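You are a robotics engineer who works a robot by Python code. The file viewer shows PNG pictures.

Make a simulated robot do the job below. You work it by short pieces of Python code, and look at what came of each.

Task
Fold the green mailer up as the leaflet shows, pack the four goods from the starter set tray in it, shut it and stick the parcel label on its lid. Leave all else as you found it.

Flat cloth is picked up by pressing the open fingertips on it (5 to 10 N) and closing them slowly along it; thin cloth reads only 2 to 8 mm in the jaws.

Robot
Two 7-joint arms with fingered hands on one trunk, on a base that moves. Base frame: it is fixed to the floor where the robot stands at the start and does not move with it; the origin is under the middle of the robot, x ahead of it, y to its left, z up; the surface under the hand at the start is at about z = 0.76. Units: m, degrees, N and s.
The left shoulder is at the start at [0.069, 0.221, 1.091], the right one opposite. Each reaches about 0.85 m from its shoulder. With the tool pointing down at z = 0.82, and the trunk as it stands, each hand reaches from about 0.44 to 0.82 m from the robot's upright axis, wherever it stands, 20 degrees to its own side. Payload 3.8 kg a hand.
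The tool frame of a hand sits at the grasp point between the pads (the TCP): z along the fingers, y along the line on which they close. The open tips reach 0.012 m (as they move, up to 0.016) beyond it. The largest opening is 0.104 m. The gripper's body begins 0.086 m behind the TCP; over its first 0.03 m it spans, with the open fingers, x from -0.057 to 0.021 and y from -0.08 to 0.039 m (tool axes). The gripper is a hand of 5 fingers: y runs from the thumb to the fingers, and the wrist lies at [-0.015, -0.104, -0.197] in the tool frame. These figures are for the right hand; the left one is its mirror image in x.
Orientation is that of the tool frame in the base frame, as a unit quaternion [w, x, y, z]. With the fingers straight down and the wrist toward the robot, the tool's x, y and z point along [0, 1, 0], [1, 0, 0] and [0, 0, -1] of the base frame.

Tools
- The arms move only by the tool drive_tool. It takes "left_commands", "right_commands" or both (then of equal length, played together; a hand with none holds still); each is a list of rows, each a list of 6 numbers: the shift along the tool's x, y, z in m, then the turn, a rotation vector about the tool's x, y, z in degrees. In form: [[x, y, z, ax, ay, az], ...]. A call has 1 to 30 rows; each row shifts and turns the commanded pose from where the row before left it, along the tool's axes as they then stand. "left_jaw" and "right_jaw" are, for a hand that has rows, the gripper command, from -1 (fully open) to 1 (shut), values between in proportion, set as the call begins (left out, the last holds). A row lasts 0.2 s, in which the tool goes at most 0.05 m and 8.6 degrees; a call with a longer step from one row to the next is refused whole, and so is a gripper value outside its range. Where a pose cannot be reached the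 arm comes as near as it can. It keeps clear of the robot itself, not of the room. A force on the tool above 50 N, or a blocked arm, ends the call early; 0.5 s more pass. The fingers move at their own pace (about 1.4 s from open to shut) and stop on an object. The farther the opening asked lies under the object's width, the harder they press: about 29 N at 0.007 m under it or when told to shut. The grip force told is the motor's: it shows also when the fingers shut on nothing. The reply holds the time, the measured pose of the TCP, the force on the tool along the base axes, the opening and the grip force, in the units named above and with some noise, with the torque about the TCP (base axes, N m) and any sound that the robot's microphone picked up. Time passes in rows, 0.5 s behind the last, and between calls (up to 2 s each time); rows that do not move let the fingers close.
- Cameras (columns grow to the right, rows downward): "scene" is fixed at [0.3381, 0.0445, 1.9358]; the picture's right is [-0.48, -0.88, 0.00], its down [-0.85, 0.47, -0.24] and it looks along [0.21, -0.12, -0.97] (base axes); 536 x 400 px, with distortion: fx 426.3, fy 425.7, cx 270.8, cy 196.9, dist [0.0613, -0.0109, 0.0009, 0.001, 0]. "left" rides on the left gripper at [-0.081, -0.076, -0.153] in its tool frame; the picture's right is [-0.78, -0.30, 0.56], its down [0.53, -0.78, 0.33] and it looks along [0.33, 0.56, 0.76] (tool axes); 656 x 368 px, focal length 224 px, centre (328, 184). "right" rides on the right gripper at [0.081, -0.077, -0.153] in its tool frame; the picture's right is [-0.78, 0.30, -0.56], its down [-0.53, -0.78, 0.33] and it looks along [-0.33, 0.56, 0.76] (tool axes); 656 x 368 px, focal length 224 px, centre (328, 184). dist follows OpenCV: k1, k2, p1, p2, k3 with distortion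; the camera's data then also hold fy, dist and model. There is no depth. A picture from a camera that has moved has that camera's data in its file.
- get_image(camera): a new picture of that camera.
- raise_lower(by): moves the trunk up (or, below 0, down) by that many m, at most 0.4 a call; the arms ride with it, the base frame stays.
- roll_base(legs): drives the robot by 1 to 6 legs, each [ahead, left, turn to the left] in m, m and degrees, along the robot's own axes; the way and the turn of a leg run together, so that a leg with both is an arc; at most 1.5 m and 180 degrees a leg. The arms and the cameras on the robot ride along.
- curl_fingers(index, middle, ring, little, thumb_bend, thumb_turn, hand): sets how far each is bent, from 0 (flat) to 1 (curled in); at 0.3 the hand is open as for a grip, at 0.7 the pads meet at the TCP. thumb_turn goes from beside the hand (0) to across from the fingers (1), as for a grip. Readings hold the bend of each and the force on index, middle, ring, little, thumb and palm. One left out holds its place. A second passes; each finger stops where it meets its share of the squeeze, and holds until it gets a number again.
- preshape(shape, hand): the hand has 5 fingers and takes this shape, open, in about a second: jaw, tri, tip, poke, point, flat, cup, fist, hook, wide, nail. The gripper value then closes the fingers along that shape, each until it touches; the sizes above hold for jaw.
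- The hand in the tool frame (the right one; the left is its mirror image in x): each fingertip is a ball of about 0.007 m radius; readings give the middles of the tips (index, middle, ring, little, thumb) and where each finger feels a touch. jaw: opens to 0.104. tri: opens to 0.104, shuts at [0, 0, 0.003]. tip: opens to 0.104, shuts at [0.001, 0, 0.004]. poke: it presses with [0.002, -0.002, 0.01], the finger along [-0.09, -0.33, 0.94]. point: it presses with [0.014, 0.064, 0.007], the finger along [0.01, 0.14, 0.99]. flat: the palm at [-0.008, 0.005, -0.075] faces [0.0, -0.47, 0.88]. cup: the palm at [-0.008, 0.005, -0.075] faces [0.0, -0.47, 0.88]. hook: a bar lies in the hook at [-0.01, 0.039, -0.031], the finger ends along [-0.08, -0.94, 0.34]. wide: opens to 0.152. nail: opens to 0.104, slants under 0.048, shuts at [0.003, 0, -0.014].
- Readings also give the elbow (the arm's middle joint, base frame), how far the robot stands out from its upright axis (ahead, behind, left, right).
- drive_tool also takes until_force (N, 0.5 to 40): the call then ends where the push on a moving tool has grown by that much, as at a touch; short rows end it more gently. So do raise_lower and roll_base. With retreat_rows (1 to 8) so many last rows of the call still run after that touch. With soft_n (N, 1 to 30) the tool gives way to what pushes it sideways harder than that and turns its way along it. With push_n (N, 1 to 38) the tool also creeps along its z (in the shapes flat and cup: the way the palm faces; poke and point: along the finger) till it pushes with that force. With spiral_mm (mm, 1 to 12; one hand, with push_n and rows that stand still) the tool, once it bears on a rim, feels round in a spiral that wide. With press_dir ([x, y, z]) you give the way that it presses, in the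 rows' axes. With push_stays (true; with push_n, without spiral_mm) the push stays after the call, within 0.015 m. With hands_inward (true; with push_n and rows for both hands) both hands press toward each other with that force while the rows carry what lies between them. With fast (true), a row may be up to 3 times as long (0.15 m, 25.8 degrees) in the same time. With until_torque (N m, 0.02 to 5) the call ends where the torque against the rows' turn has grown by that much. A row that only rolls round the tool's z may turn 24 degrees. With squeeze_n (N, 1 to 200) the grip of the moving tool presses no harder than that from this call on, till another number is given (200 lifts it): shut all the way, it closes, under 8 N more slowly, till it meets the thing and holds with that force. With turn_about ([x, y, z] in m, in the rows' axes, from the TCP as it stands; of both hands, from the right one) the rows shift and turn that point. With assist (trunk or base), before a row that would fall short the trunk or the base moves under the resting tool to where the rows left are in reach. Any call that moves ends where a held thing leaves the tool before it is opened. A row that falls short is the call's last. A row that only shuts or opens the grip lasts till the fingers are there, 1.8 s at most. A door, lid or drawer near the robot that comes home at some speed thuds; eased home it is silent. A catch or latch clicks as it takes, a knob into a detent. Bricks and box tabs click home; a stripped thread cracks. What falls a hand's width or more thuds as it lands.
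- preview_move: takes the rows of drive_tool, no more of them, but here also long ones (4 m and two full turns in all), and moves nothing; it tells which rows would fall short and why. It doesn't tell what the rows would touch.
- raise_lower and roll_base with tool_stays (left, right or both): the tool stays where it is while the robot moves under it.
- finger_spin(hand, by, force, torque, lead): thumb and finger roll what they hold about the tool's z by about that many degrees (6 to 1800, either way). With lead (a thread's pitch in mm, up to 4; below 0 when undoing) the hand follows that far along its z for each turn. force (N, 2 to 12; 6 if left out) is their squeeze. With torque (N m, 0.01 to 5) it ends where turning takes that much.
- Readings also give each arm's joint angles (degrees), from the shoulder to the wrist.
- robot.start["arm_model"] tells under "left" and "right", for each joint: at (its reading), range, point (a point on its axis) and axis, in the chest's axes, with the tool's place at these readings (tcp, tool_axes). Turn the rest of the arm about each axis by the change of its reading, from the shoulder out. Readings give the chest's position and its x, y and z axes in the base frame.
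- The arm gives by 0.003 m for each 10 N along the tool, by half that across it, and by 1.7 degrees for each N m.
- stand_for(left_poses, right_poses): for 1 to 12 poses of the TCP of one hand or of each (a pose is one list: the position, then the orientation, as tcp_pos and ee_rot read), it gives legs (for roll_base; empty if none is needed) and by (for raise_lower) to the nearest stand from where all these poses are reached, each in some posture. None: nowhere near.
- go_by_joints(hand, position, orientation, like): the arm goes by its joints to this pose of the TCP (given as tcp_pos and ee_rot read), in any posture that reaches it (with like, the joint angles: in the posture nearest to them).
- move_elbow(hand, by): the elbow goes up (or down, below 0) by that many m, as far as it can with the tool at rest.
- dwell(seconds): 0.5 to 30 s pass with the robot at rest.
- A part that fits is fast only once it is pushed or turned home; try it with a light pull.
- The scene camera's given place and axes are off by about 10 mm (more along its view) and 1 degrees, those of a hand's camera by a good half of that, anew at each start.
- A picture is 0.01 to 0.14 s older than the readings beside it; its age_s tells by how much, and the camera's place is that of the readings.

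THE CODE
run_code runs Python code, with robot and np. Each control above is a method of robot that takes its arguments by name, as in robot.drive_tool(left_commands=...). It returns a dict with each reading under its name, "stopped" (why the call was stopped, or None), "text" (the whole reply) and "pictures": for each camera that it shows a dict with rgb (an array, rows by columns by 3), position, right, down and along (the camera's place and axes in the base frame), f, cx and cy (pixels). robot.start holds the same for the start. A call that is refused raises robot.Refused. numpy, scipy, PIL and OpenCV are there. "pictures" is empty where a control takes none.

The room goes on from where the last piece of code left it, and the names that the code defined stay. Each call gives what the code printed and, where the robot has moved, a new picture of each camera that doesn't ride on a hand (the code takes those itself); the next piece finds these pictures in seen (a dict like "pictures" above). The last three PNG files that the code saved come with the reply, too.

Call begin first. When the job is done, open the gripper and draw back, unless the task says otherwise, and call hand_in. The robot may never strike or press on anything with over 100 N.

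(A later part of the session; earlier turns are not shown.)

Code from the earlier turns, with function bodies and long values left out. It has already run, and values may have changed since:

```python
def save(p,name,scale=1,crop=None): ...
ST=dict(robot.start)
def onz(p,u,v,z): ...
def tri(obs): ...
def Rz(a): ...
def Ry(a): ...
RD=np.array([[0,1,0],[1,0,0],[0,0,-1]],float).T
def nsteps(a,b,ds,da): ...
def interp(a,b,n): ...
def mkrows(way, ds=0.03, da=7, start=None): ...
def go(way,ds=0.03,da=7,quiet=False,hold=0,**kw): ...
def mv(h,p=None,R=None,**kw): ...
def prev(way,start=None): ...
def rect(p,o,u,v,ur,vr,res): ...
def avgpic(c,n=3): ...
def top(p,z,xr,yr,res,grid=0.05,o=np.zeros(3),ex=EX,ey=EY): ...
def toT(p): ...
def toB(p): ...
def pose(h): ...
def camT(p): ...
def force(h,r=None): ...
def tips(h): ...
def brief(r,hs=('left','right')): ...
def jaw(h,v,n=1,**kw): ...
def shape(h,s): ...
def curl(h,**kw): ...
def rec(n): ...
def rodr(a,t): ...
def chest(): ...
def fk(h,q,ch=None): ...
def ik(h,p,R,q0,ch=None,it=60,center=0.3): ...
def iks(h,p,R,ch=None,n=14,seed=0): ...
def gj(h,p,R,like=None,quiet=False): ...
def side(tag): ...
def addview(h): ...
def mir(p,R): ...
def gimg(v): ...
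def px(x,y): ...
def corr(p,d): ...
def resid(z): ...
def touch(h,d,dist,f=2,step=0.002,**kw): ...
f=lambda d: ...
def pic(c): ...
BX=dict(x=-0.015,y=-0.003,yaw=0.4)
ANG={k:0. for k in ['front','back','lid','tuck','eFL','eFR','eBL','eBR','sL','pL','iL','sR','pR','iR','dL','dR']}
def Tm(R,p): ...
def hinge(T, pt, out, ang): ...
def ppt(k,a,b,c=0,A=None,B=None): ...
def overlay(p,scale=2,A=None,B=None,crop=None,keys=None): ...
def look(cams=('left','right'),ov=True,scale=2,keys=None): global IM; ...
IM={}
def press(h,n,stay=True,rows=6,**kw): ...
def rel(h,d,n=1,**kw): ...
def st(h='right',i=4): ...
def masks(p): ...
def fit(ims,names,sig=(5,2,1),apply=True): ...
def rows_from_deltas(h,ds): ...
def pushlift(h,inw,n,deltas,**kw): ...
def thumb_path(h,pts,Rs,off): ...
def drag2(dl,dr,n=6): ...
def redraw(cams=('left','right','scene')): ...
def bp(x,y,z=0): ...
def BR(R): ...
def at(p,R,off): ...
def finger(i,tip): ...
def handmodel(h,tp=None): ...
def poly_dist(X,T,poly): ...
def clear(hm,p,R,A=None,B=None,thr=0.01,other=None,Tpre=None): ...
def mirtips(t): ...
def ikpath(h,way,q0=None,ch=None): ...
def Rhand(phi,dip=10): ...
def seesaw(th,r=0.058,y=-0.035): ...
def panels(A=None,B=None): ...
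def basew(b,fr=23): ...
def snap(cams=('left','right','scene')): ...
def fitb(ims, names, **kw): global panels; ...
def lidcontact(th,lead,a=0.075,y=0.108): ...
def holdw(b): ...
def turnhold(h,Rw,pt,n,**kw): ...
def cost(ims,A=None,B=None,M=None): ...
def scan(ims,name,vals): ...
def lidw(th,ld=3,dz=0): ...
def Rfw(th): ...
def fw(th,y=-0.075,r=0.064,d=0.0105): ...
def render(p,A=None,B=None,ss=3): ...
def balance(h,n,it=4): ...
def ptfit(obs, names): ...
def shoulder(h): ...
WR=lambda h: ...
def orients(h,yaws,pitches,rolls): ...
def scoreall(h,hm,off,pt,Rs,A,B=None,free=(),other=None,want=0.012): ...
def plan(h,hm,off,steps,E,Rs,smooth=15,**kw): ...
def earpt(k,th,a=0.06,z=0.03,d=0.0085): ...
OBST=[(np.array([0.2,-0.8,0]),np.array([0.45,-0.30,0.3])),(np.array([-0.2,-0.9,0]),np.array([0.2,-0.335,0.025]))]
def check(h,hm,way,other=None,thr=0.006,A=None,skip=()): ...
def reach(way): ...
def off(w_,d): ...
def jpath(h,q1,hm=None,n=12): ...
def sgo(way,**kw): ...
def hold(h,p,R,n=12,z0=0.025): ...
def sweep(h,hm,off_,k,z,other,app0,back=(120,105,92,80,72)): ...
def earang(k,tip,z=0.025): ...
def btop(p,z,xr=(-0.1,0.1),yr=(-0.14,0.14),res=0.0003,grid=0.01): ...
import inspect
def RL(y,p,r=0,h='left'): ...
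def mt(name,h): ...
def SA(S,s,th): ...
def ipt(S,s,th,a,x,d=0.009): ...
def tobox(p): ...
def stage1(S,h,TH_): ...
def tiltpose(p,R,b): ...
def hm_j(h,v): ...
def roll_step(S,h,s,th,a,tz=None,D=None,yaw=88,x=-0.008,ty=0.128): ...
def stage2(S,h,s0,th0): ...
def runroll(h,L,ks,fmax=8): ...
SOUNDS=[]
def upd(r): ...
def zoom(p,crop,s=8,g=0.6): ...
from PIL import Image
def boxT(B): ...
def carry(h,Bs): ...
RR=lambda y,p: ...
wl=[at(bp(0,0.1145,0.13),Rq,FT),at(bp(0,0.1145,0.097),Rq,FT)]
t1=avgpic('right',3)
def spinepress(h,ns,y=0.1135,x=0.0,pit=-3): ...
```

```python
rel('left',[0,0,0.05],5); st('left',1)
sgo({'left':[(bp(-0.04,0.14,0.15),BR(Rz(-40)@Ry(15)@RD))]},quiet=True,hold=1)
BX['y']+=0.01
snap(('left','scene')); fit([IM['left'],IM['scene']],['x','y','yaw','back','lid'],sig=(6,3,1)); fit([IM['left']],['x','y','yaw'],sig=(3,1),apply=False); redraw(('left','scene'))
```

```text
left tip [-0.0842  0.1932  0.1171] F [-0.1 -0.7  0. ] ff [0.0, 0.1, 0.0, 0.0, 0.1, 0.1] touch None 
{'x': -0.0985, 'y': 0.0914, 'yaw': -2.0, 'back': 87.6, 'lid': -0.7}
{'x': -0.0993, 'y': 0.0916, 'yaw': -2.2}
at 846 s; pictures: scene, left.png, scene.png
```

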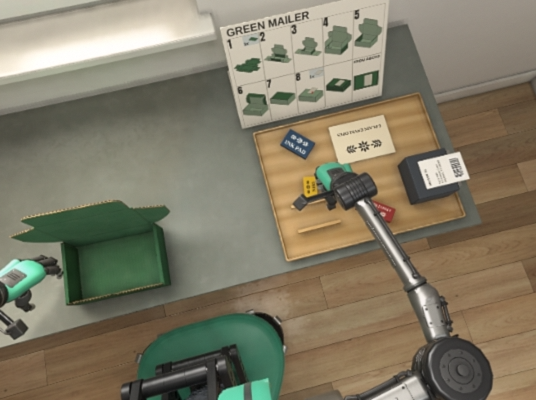

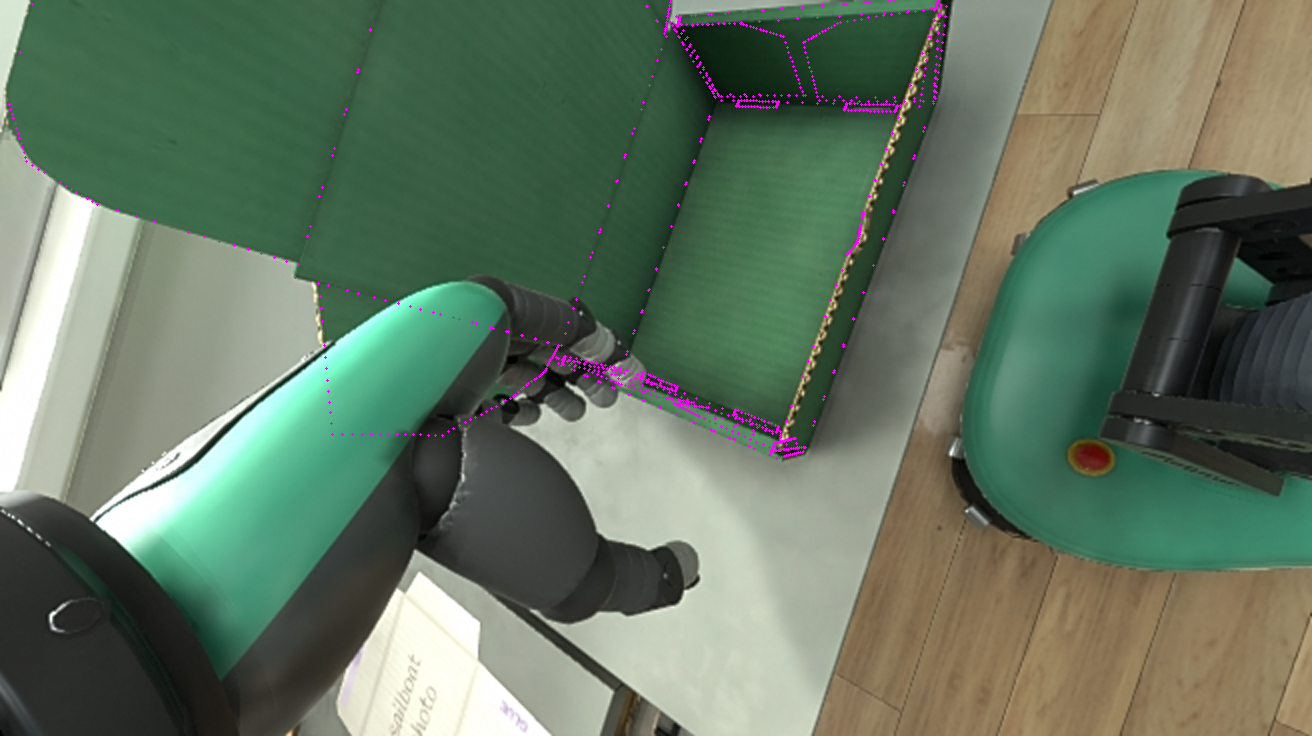

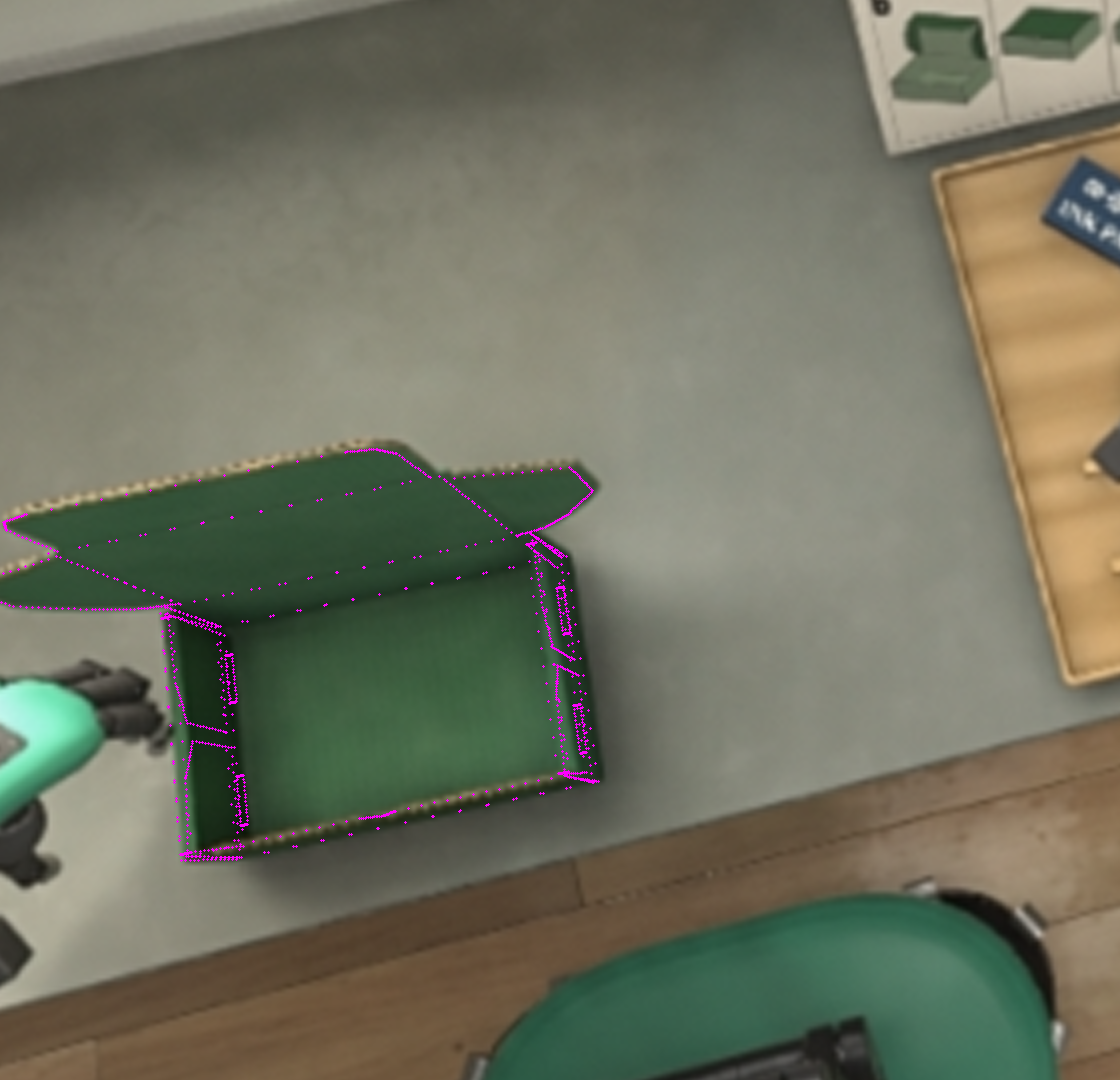

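```python
BX.update(x=-0.099,y=0.0915,yaw=-2.1)
FT=(np.array(ST['left_fingertips'][1])+np.array(ST['left_fingertips'][0]))/2
sgo({'left':[at(bp(0,0.1145,0.125),RL(90,-8),FT)]},ds=0.015,quiet=True,hold=1)
spinepress('left',(4,8,11),y=0.1145,pit=-8)
```

```text
4 [-0.5  0.8  5.7] [0.0097 0.1125 0.0855] [0.0, 5.4, 0.0, 0.0, 0.1, 0.1] [None, [0.0096, 0.04, 0.0118]]
8 [-0.8  1.2  6.9] [0.01   0.1121 0.0853] [0.0, 7.8, 0.0, 0.1, 0.1, 0.1] [None, [0.0096, 0.0412, 0.0123]]
11 [-1.   2.8 11.7] [0.0106 0.114  0.0871] [0.0, 12.0, 0.1, 0.0, 0.0, 0.0] [None, [0.0085, 0.0404, 0.0112]]
at 858 s; pictures: scene
```

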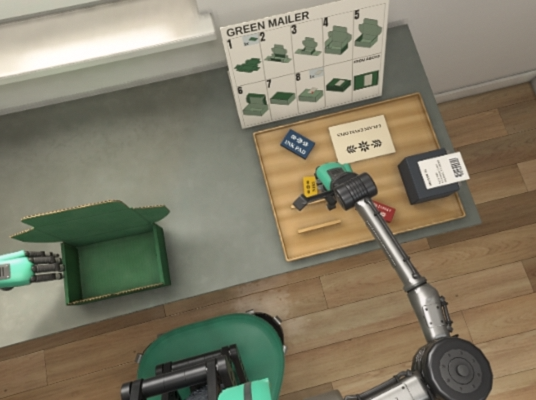

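```python
rel('left',[0,0,0.02],2)
sgo({'left':[(bp(-0.06,0.19,0.15),BR(Rz(-40)@Ry(15)@RD))]},quiet=True,hold=1)
OBST.append((np.array([-0.13,-0.92,0]),np.array([0.05,-0.70,0.12])))
views=[(np.array([-0.02,-0.62,0.17]),Rz(0)@Ry(15)@RD),(np.array([-0.15,-0.66,0.17]),Rz(0)@Ry(10)@RD),(np.array([-0.29,-0.60,0.12]),Rz(0)@Ry(-12)@RD)]
TV=[t1]
for v in views:
    ok=check('right',handmodel('right'),[v]); 
    if ok and reach({'right':[v]}):
        go({'right':[v]},ds=0.03,quiet=True,hold=2); TV.append(avgpic('right',3))
for i,p in enumerate(TV[1:]): save(p,'v%d.png'%i,2)
```

```text
at 866 s; pictures: scene, v0.png, v1.png, v2.png
```

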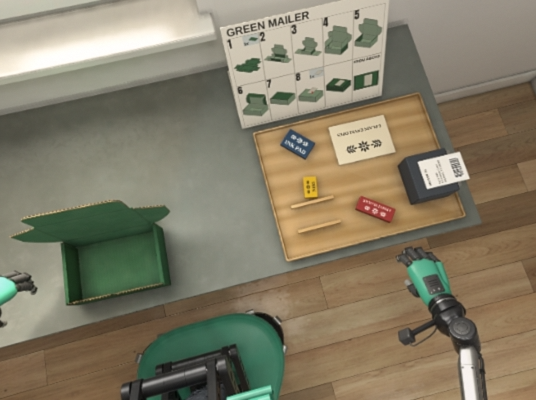

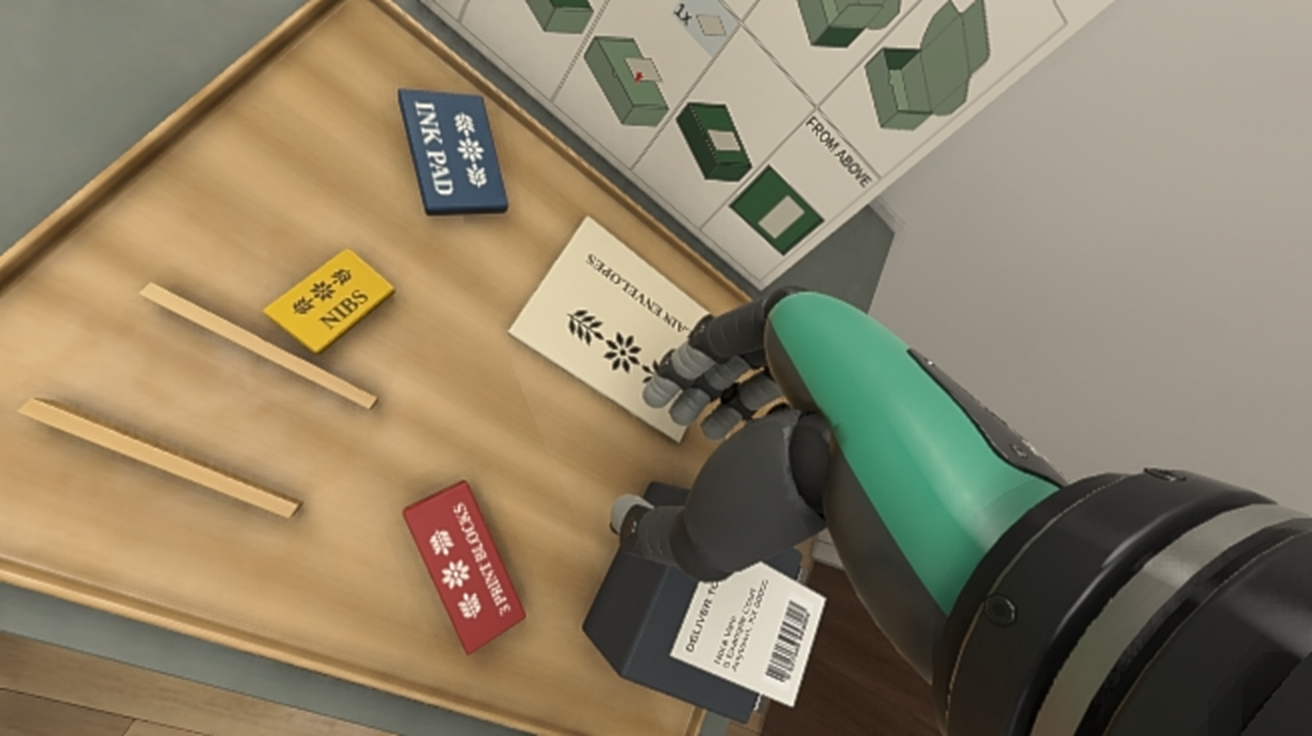

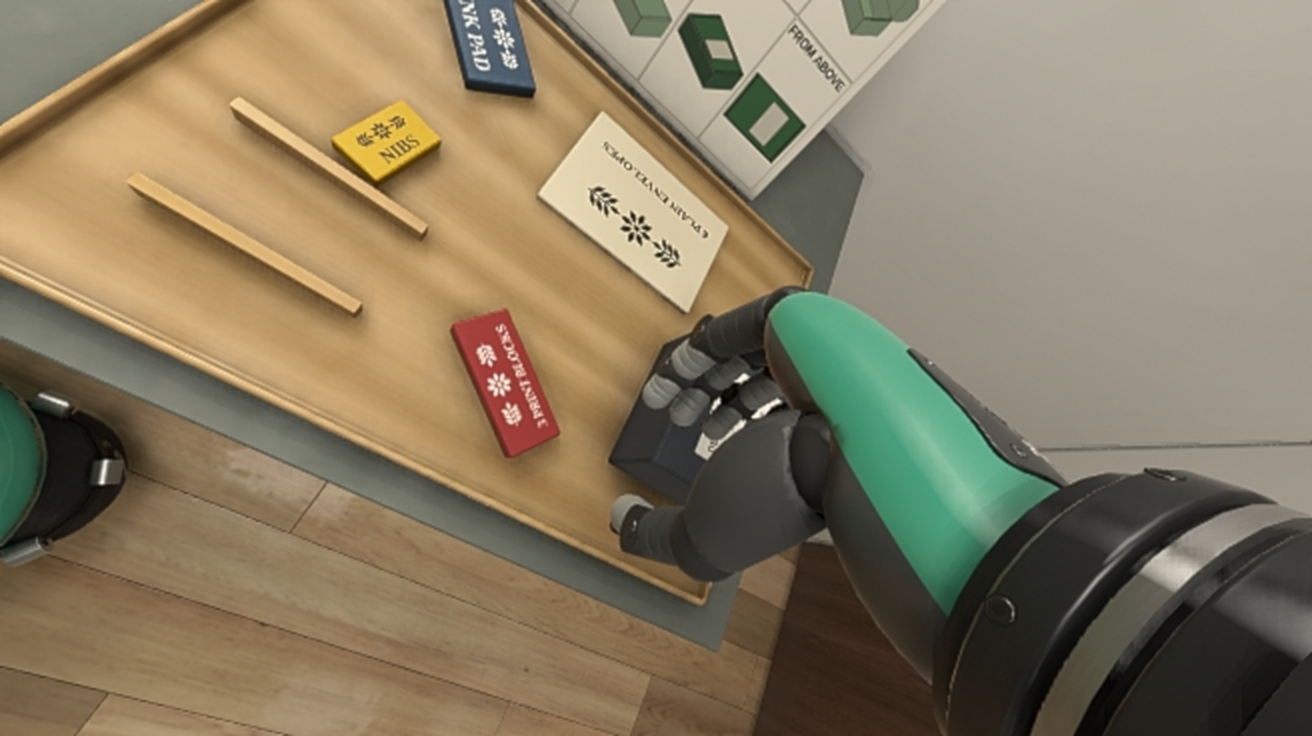

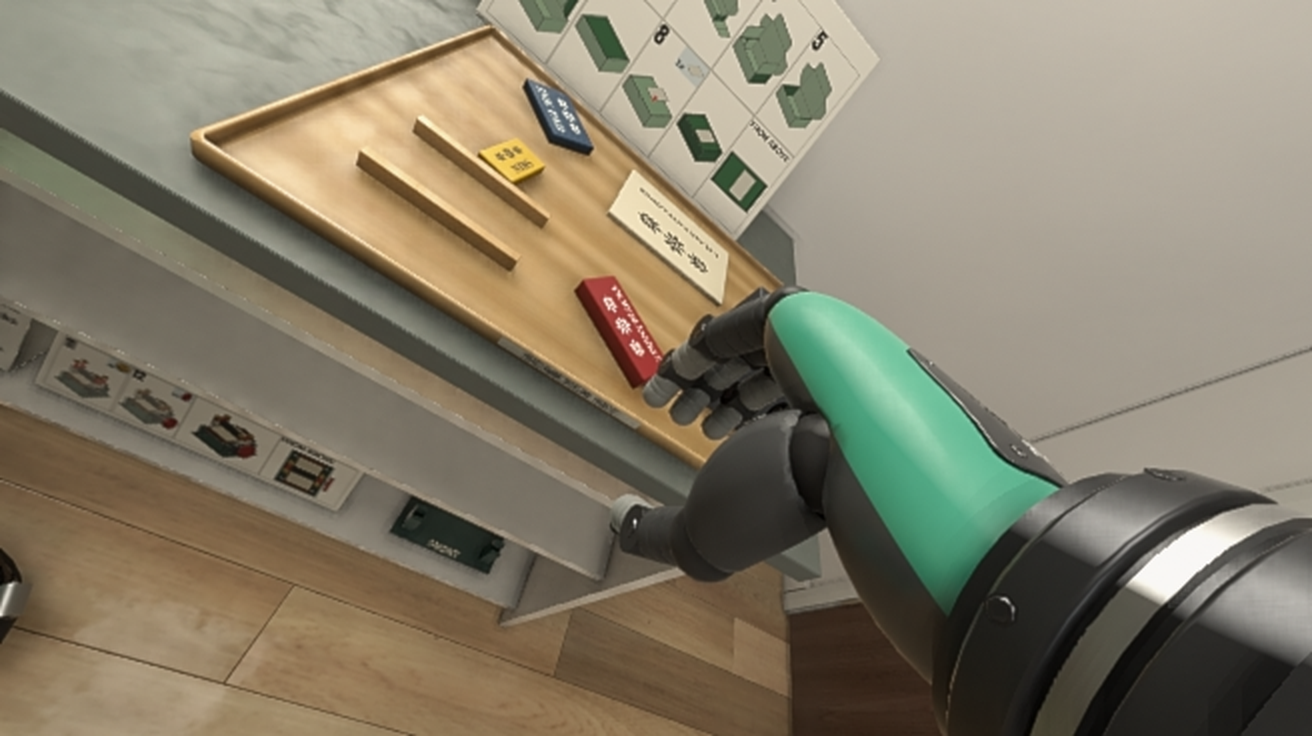

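```python
v=(np.array([-0.305,-0.70,0.03]),Rz(0)@Ry(-28)@RD)
if reach({'right':[v]}):
    go({'right':[v]},ds=0.025,quiet=True,hold=2); TV.append(avgpic('right',4)); save(TV[-1],'a.png',2)
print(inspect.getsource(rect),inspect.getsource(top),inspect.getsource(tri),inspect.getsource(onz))
```

```text
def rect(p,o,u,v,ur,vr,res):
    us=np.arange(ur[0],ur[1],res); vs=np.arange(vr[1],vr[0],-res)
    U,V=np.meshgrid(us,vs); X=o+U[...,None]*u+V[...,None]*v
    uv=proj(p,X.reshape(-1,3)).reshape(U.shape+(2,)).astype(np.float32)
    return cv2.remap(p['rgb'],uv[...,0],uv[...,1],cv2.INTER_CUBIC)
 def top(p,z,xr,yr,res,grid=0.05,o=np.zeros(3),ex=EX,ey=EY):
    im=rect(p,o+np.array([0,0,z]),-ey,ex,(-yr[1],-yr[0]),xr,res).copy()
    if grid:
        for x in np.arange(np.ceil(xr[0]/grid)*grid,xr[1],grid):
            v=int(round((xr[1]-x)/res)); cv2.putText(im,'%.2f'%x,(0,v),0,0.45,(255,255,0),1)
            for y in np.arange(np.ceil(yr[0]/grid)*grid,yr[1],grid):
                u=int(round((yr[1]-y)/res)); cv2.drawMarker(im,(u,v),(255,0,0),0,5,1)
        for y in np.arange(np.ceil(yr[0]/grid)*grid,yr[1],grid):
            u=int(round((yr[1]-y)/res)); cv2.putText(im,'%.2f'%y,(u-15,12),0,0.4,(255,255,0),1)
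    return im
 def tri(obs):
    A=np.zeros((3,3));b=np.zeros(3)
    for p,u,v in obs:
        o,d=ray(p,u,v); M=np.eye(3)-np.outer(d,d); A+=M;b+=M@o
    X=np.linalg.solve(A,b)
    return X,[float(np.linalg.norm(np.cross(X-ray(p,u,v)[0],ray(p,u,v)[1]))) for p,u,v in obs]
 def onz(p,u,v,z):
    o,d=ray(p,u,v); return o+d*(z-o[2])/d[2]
at 868 s; pictures: scene, a.png
```

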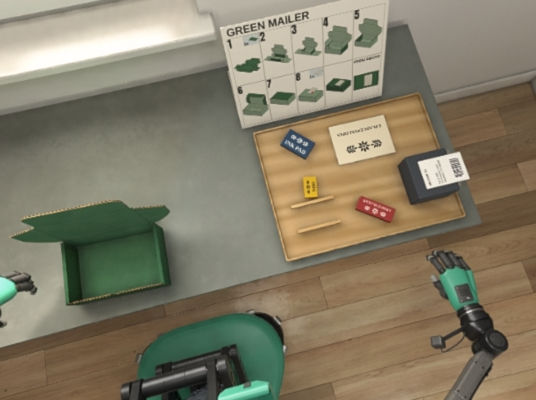

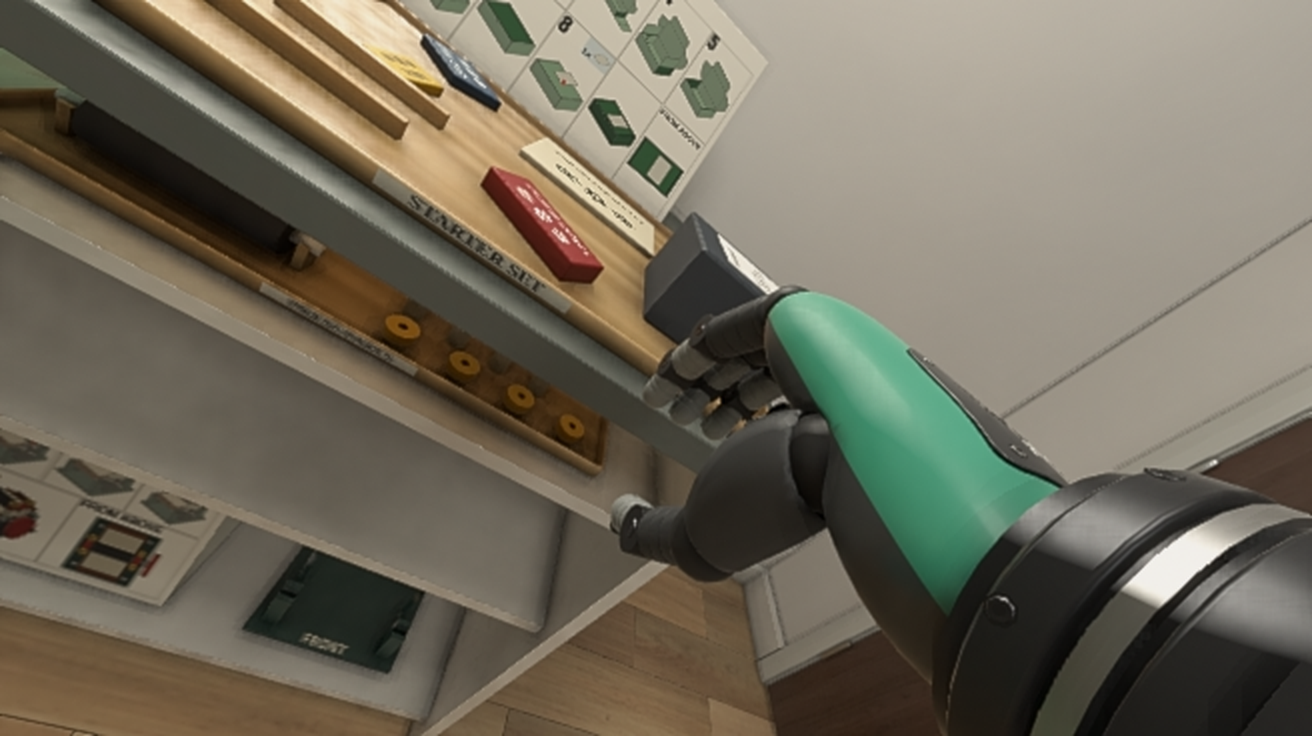

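```python
def T2(obs): 
    X,e=tri([(TV[i],(u+.5)/2-.5,(v+.5)/2-.5) for i,u,v in obs]); return X,np.round(np.array(e)*1000,1)
pts={'ink':[[(1,402,89),(0,629,186)],[(1,484,94),(0,682,186)],[(1,508,204),(0,702,277),(2,535,91)],[(1,427,206),(0,648,282),(2,467,84)]],
'nib':[[(1,348,249),(2,401,100),(0,603,319)],[(1,395,286),(2,440,138),(0,631,347)],[(1,317,349),(2,378,176),(0,586,398)],[(1,265,310),(2,333,137),(0,554,369)]],
'blk':[[(1,466,481),(2,507,309),(3,613,277)],[(1,525,615),(2,559,433),(4,603,268)],[(1,470,654),(2,511,456),(4,575,265)],[(1,403,513),(2,452,323),(3,582,279),(4,494,168)]],
'env':[[(1,588,216),(2,603,112),(3,634,170),(4,547,138)],[(2,728,229),(3,728,255),(4,656,228)],[(1,682,440),(2,688,308),(3,723,298),(4,654,247)],[(1,509,331),(2,539,193),(3,609,208),(4,522,148)]]}
G={}
for k,v in pts.items():
    C=[]
    for o in v:
        X,e=T2(o); C.append(X); print(k,X.round(4),e)
    C=np.array(C); G[k]=C
    print('  centre',C.mean(0).round(4),'sides',[round(float(np.linalg.norm((C[(i+1)%4]-C[i])[:2])),4) for i in range(4)],'ang',[round(float(np.degrees(np.arctan2(*(C[(i+1)%4]-C[i])[1::-1]))),1) for i in range(4)])
Image.fromarray(top(TV[1],0.02,(-0.22,0.24),(-0.9,-0.3),0.0005)).save('a.png')
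Image.fromarray(top(TV[2],0.02,(-0.22,0.24),(-0.9,-0.3),0.0005)).save('b.png')
```

```text
ink [ 0.1334 -0.4032  0.013 ] [0.1 0.1]
ink [ 0.171  -0.4417  0.0147] [0.4 0.4]
ink [ 0.1082 -0.4992  0.0166] [1.1 0.7 1. ]
ink [ 0.0728 -0.4598  0.0111] [1.1 0.7 1. ]
  centre [ 0.1213 -0.451   0.0138] sides [0.0538, 0.0851, 0.0531, 0.083] ang [-45.7, -137.5, 131.9, 43.0]
nib [ 0.0175 -0.4424  0.018 ] [1.4 1.3 0.1]
nib [ 0.0136 -0.4746  0.0152] [1.6 1.4 0.5]
nib [-0.0422 -0.4639  0.016 ] [1.6 1.3 1. ]
nib [-0.0371 -0.4314  0.0161] [1.5 1.  0.5]
  centre [-0.012  -0.4531  0.0163] sides [0.0324, 0.0568, 0.0329, 0.0557] ang [-96.8, 169.2, 81.2, -11.4]
blk [-0.0711 -0.5786  0.0203] [0.8 0.2 1. ]
blk [-0.1291 -0.6574  0.0214] [0.9 0.8 0.2]
blk [-0.1595 -0.6368  0.0218] [0.8 1.8 1. ]
blk [-0.1024 -0.5562  0.0222] [1.5 1.1 2.  1.7]
  centre [-0.1156 -0.6072  0.0214] sides [0.0978, 0.0367, 0.0988, 0.0385] ang [-126.4, 145.9, 54.7, -35.6]
env [ 0.1462 -0.549   0.0123] [1.6 0.6 1.2 1. ]
env [ 0.1426 -0.7118  0.0128] [0.1 2.  2. ]
env [ 0.029  -0.7067  0.0201] [2.6 0.7 1.6 0.9]
env [ 0.0306 -0.5476  0.0136] [2.3 0.7 2.9 0.7]
  centre [ 0.0871 -0.6288  0.0147] sides [0.1628, 0.1136, 0.1591, 0.1156] ang [-91.3, 177.4, 89.4, -0.7]
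at 868 s; pictures: a.png, b.png
```

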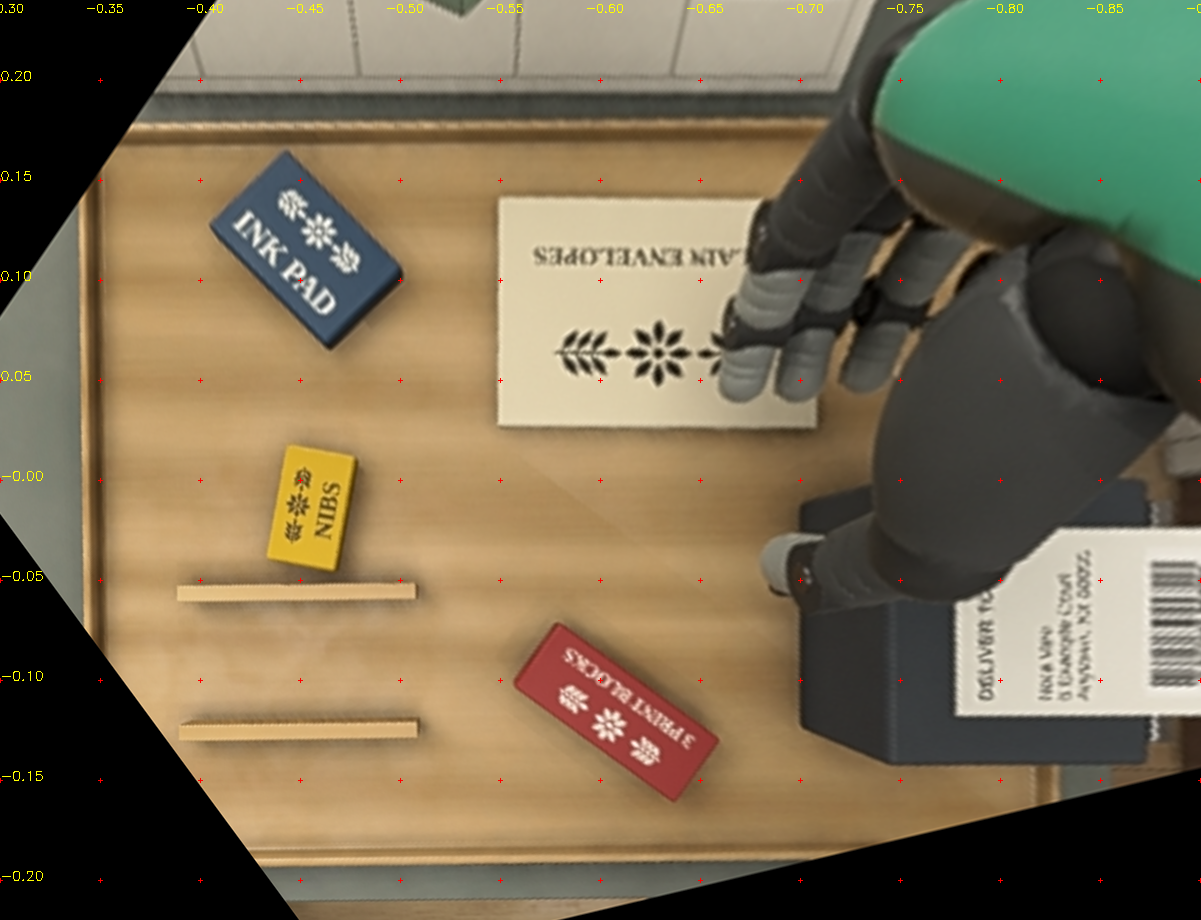

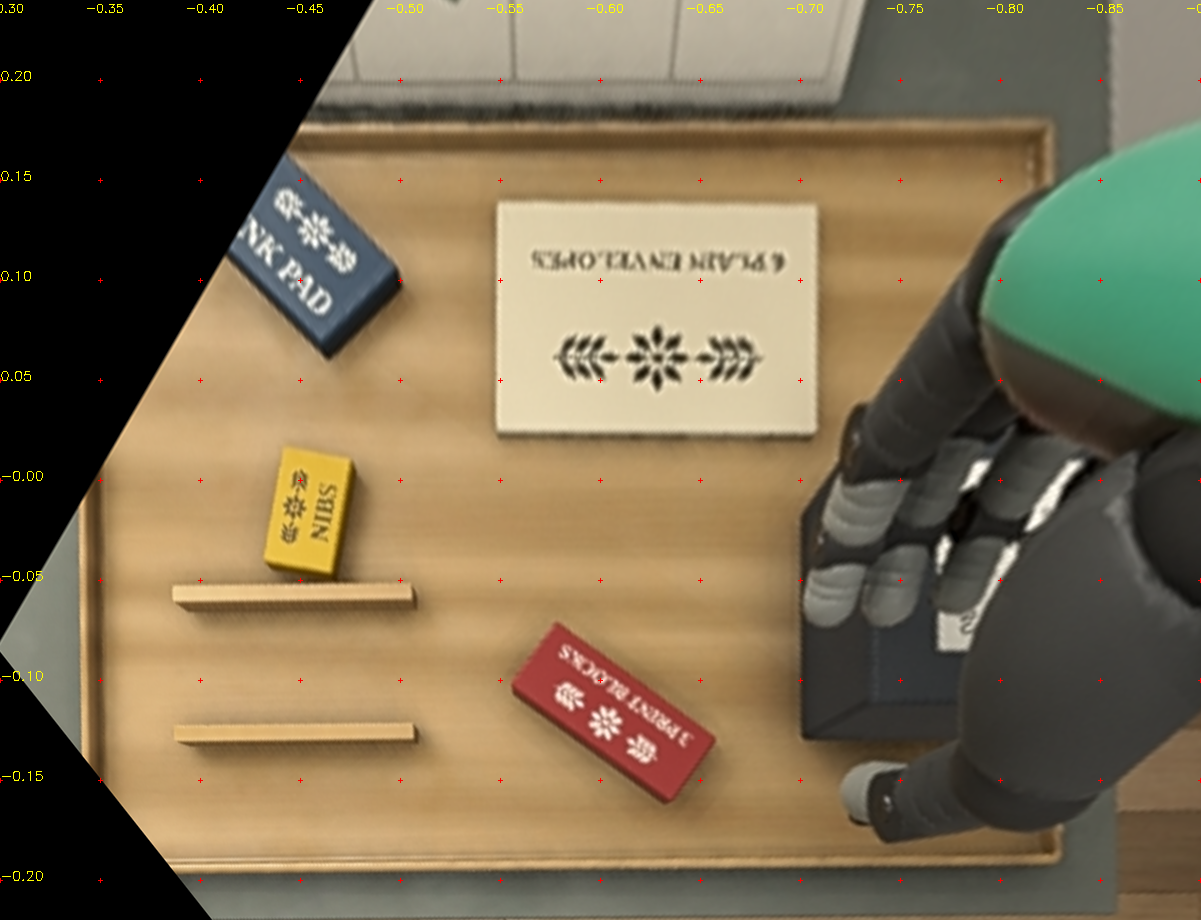

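```python
sgo({'right':[(np.array([-0.30,-0.62,0.16]),Ry(-10)@RD),(np.array([-0.17,-0.33,0.20]),Rz(20)@Ry(10)@RD)]},quiet=True,hold=1)
sgo({'left':[(np.array([-0.17,0.25,0.17]),Rz(-20)@Ry(8)@RD)]},quiet=True,hold=1)
print(ST['robot x, y, heading'],ST['stands out'])
r=upd(robot.roll_base(legs=[[0.0,-0.17,0]])); print(r['stopped'],ST['robot x, y, heading'],toT(np.r_[ST['robot x, y, heading'][:2],0]))
print(shoulder('left'),shoulder('right'),pose('left')[0],pose('right')[0])
snap(); fit([IM['left'],IM['scene']],['x','y','yaw','back','lid'],sig=(4,2,1),apply=False); fit([IM['scene']],['x','y','yaw'],sig=(3,1),apply=False); fit([IM['left']],['x','y','yaw'],sig=(3,1),apply=False); redraw(('left','right'))
```

```text
[0.1732, 0.3655, -14.0] [0.427, 0.38, 0.582, 0.581]
None [0.1307, 0.196, -13.9] [-0.5197 -0.1768 -0.76  ]
[-0.4908  0.05    0.4613] [-0.4896 -0.3923  0.4626] [-0.17   0.082  0.169] [-0.1697 -0.5001  0.2046]
{'x': -0.0978, 'y': 0.0882, 'yaw': -1.9, 'back': 88.8, 'lid': -2.0}
{'x': -0.0986, 'y': 0.088, 'yaw': -1.8}
{'x': -0.101, 'y': 0.0884, 'yaw': -1.6}
at 875 s; pictures: scene, left.png, right.png
```

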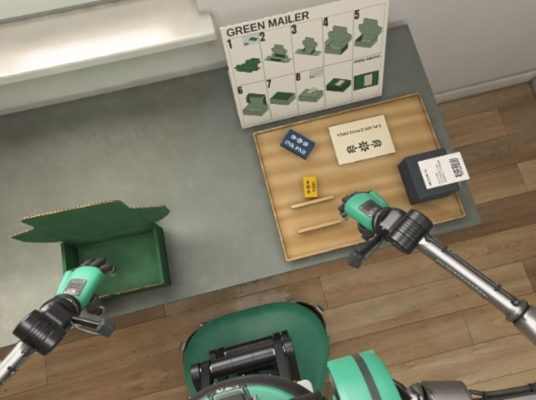

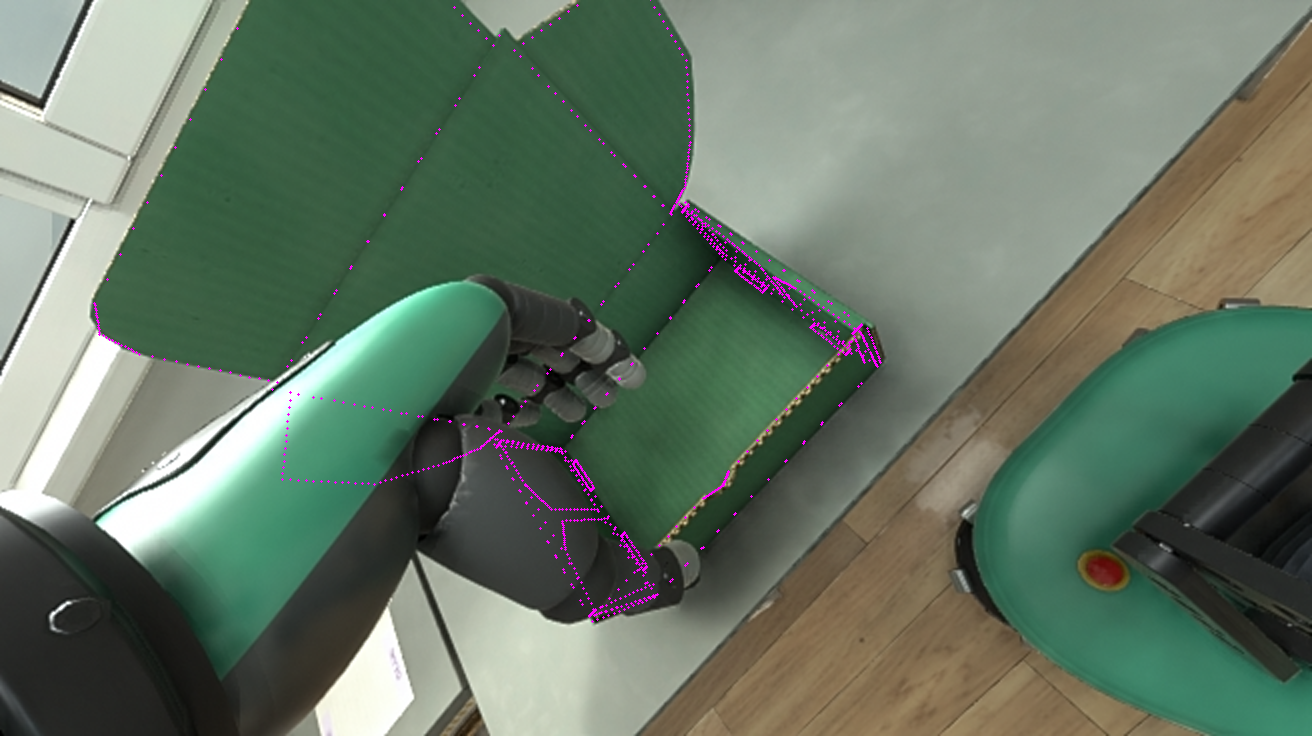

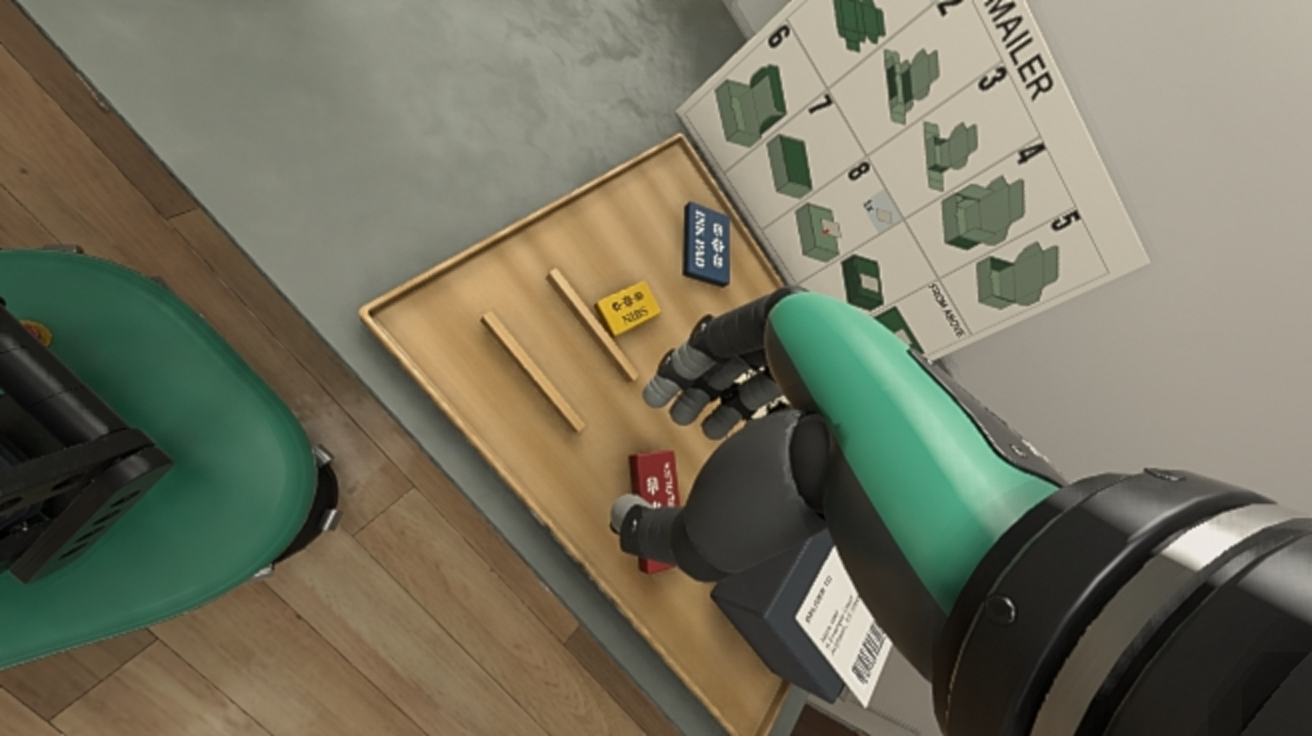

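```python
BX.update(x=-0.099,y=0.0885,yaw=-1.8); ANG.update(back=88,lid=-1.5)
jaw('left',0.15,n=2); hmL=handmodel('left')
RP=BR(Rz(-4.8)@RD); pP=bp(-0.0755,-0.02,0.05)
wl=[(pP+[0,0,0.06],RP),(pP,RP)]
assert check('left',hmL,wl) and reach({'left':wl})
go({'left':wl[:1]},ds=0.025,quiet=True,hold=1); go({'left':wl[1:]},ds=0.012,quiet=True,hold=1)
r=jaw('left',1.0,n=5,squeeze_n=14); brief(r,['left'])
Bt=dict(x=-0.085,y=-0.09,yaw=0.0)
wl=carry('left',[{**Bt}])
sgo({'left':wl},ds=0.01,da=2.5,hold=2)
BX.update(Bt)
jaw('left',0.1,n=4,squeeze_n=200); rel('left',[0,0,0.07],5)
sgo({'left':[(bp(-0.07,0.19,0.15),BR(Rz(-45)@Ry(10)@RD))]},quiet=True,hold=1)
snap(); fit([IM['left'],IM['right'],IM['scene']],['x','y','yaw','back','lid'],sig=(6,3,1)); redraw(('left','scene'))
```

```text
left p [-0.1738  0.0717  0.0484] F [ 0.3 -0.2  0.2] w 0.0 g 14.0 ff [5.8, 4.4, 1.7, 0.1, 12.0, 0.0] j [7, 79, -46, 132, 14, -48, 68]
left p [-0.1582 -0.1106  0.0492] F [0.5 1.2 2.8] w 0.0 g 14.0 ff [9.1, 3.7, 0.4, 0.0, 13.0, 0.0] j [18, 37, -58, 125, 0, -79, 61]
{'x': -0.0892, 'y': -0.0772, 'yaw': 7.2, 'back': 87.3, 'lid': -0.8}
at 893 s; pictures: scene, left.png, scene.png
```

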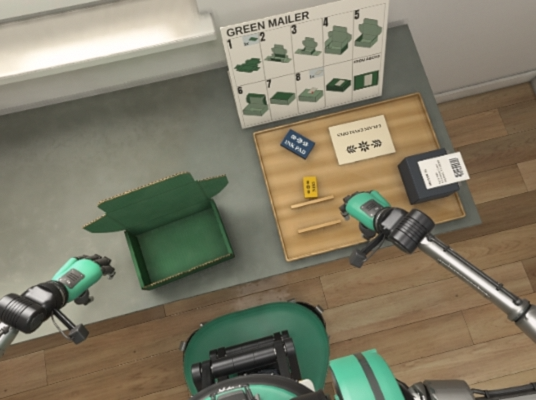

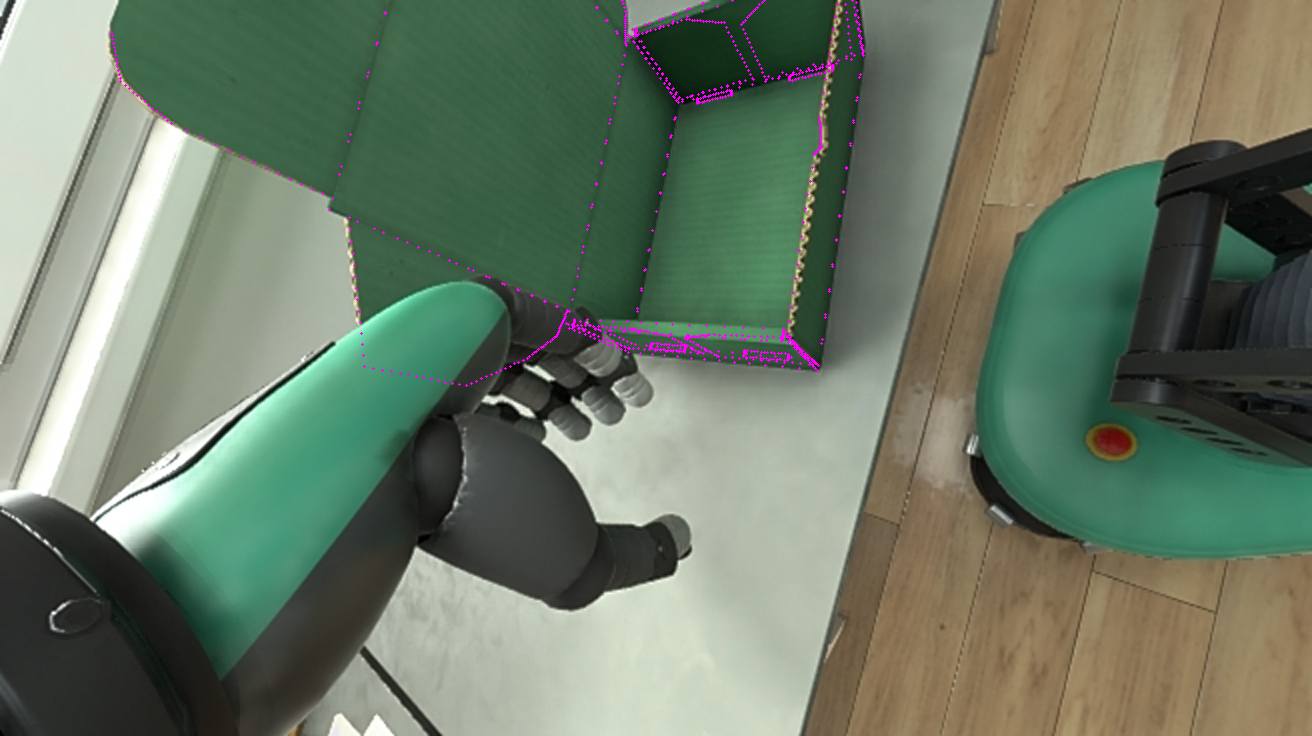

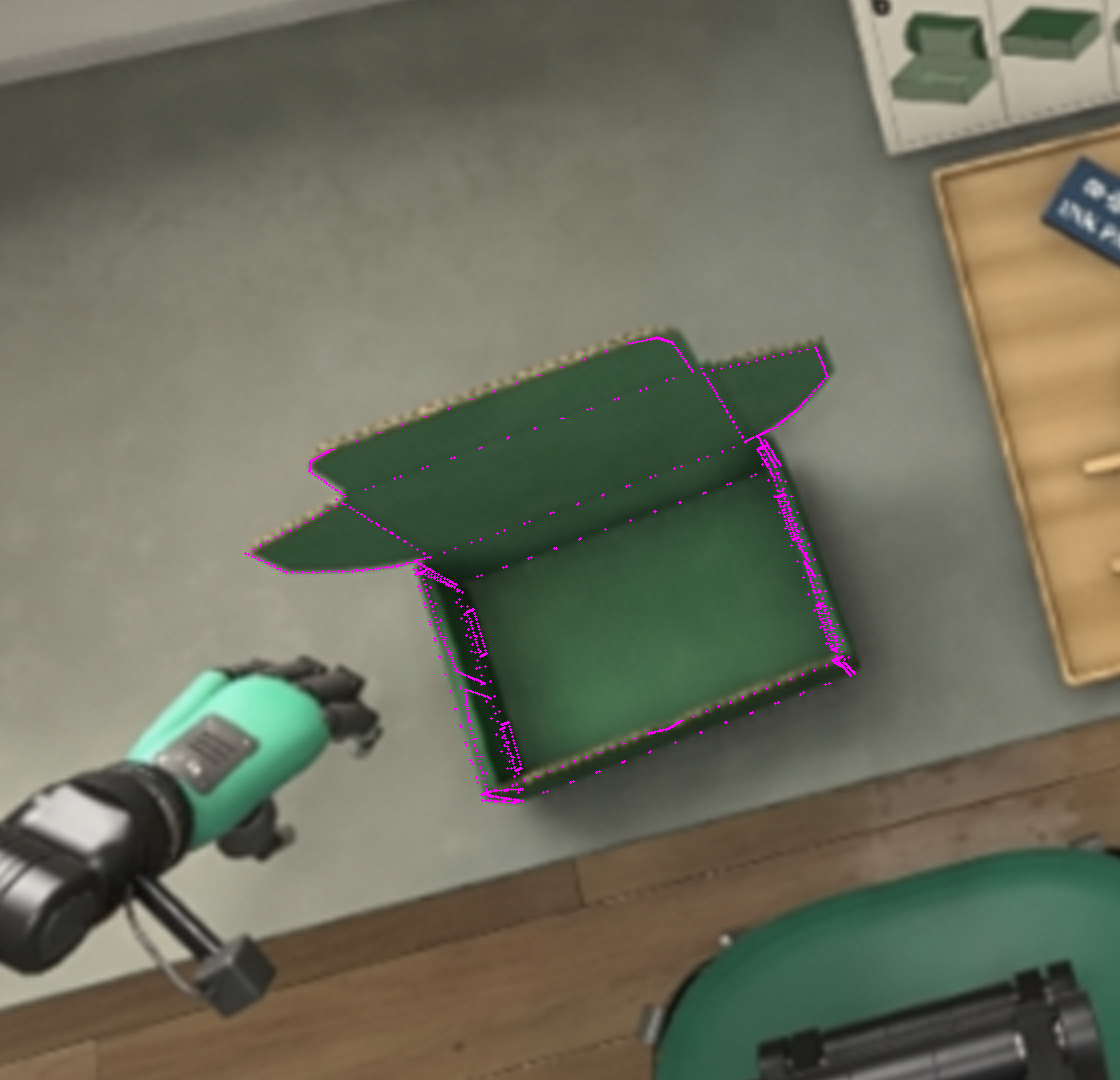

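```python
shape('right','wide')
for v in (-1,-0.66,-0.5):
    jaw('right',v,n=2); m=handmodel('right'); sel=m[0][:,2]>-0.08
    print(v,ST['right_width'],ST['right_fingertips'],(m[0][sel,1]+m[1][sel]).max().round(4),(m[0][sel,1]-m[1][sel]).min().round(4))
jaw('right',-0.68,n=2); hmW=handmodel('right')
pE=np.array([0.086,-0.626,0.0])
w=[(np.array([0.0,-0.60,0.17]),RD),(pE+[0,0,0.06],RD)]
print(check('right',hmW,w),reach({'right':w+[(pE+[0,0,0.012],RD)]}))
```

```text
-1 0.1512 [[0.0057, 0.0826, -0.0143], [-0.0113, 0.0825, -0.0132], [-0.0271, 0.0829, -0.0173], [-0.0466, 0.0782, -0.0391], [0.0007, -0.0845, -0.0148]] 0.0906 -0.0925
-0.66 0.126 [[0.006, 0.0704, -0.0036], [-0.0108, 0.0704, -0.0016], [-0.0274, 0.0709, -0.0069], [-0.043, 0.0686, -0.0267], [0.0004, -0.0699, -0.0047]] 0.0779 -0.0779
-0.5 0.1155 [[0.0067, 0.0639, -0.0002], [-0.0115, 0.0637, 0.0008], [-0.027, 0.0639, -0.003], [-0.0424, 0.0622, -0.0223], [-0.0001, -0.0647, -0.0022]] 0.072 -0.0727
True True
at 898 s; pictures: scene
```

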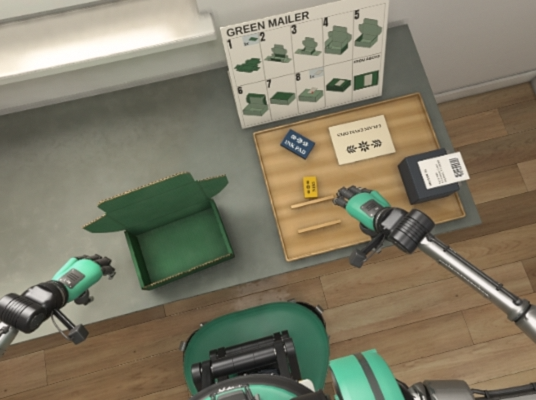

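```python
RE=Rz(-0.8)@Ry(-1.0)@RD
go({'right':[(w[0][0],RE)]},quiet=True); go({'right':[(pE+[0,0,0.045],RE)]},ds=0.02,hold=2)
e1=avgpic('right',3); TV.append(e1); save(e1,'a.png',2)
Image.fromarray(top(e1,0.012,(0.0,0.2),(-0.75,-0.5),0.00025,grid=0.01)).save('b.png')
print(tips('right').round(4))
```

```text
right p [ 0.0824 -0.626   0.0461] F [-0.7  0.3  0.8] w 0.1272 g 0.0 ff [0.0, 0.1, 0.0, 0.0, 0.0, 0.0] j [55, 55, -66, 59, 73, -34, 4]
[[ 0.1529 -0.6214  0.0515]
 [ 0.1531 -0.6379  0.051 ]
 [ 0.1535 -0.6544  0.0529]
 [ 0.1481 -0.6705  0.0735]
 [ 0.0112 -0.625   0.0497]]
at 902 s; pictures: scene, a.png, b.png
```

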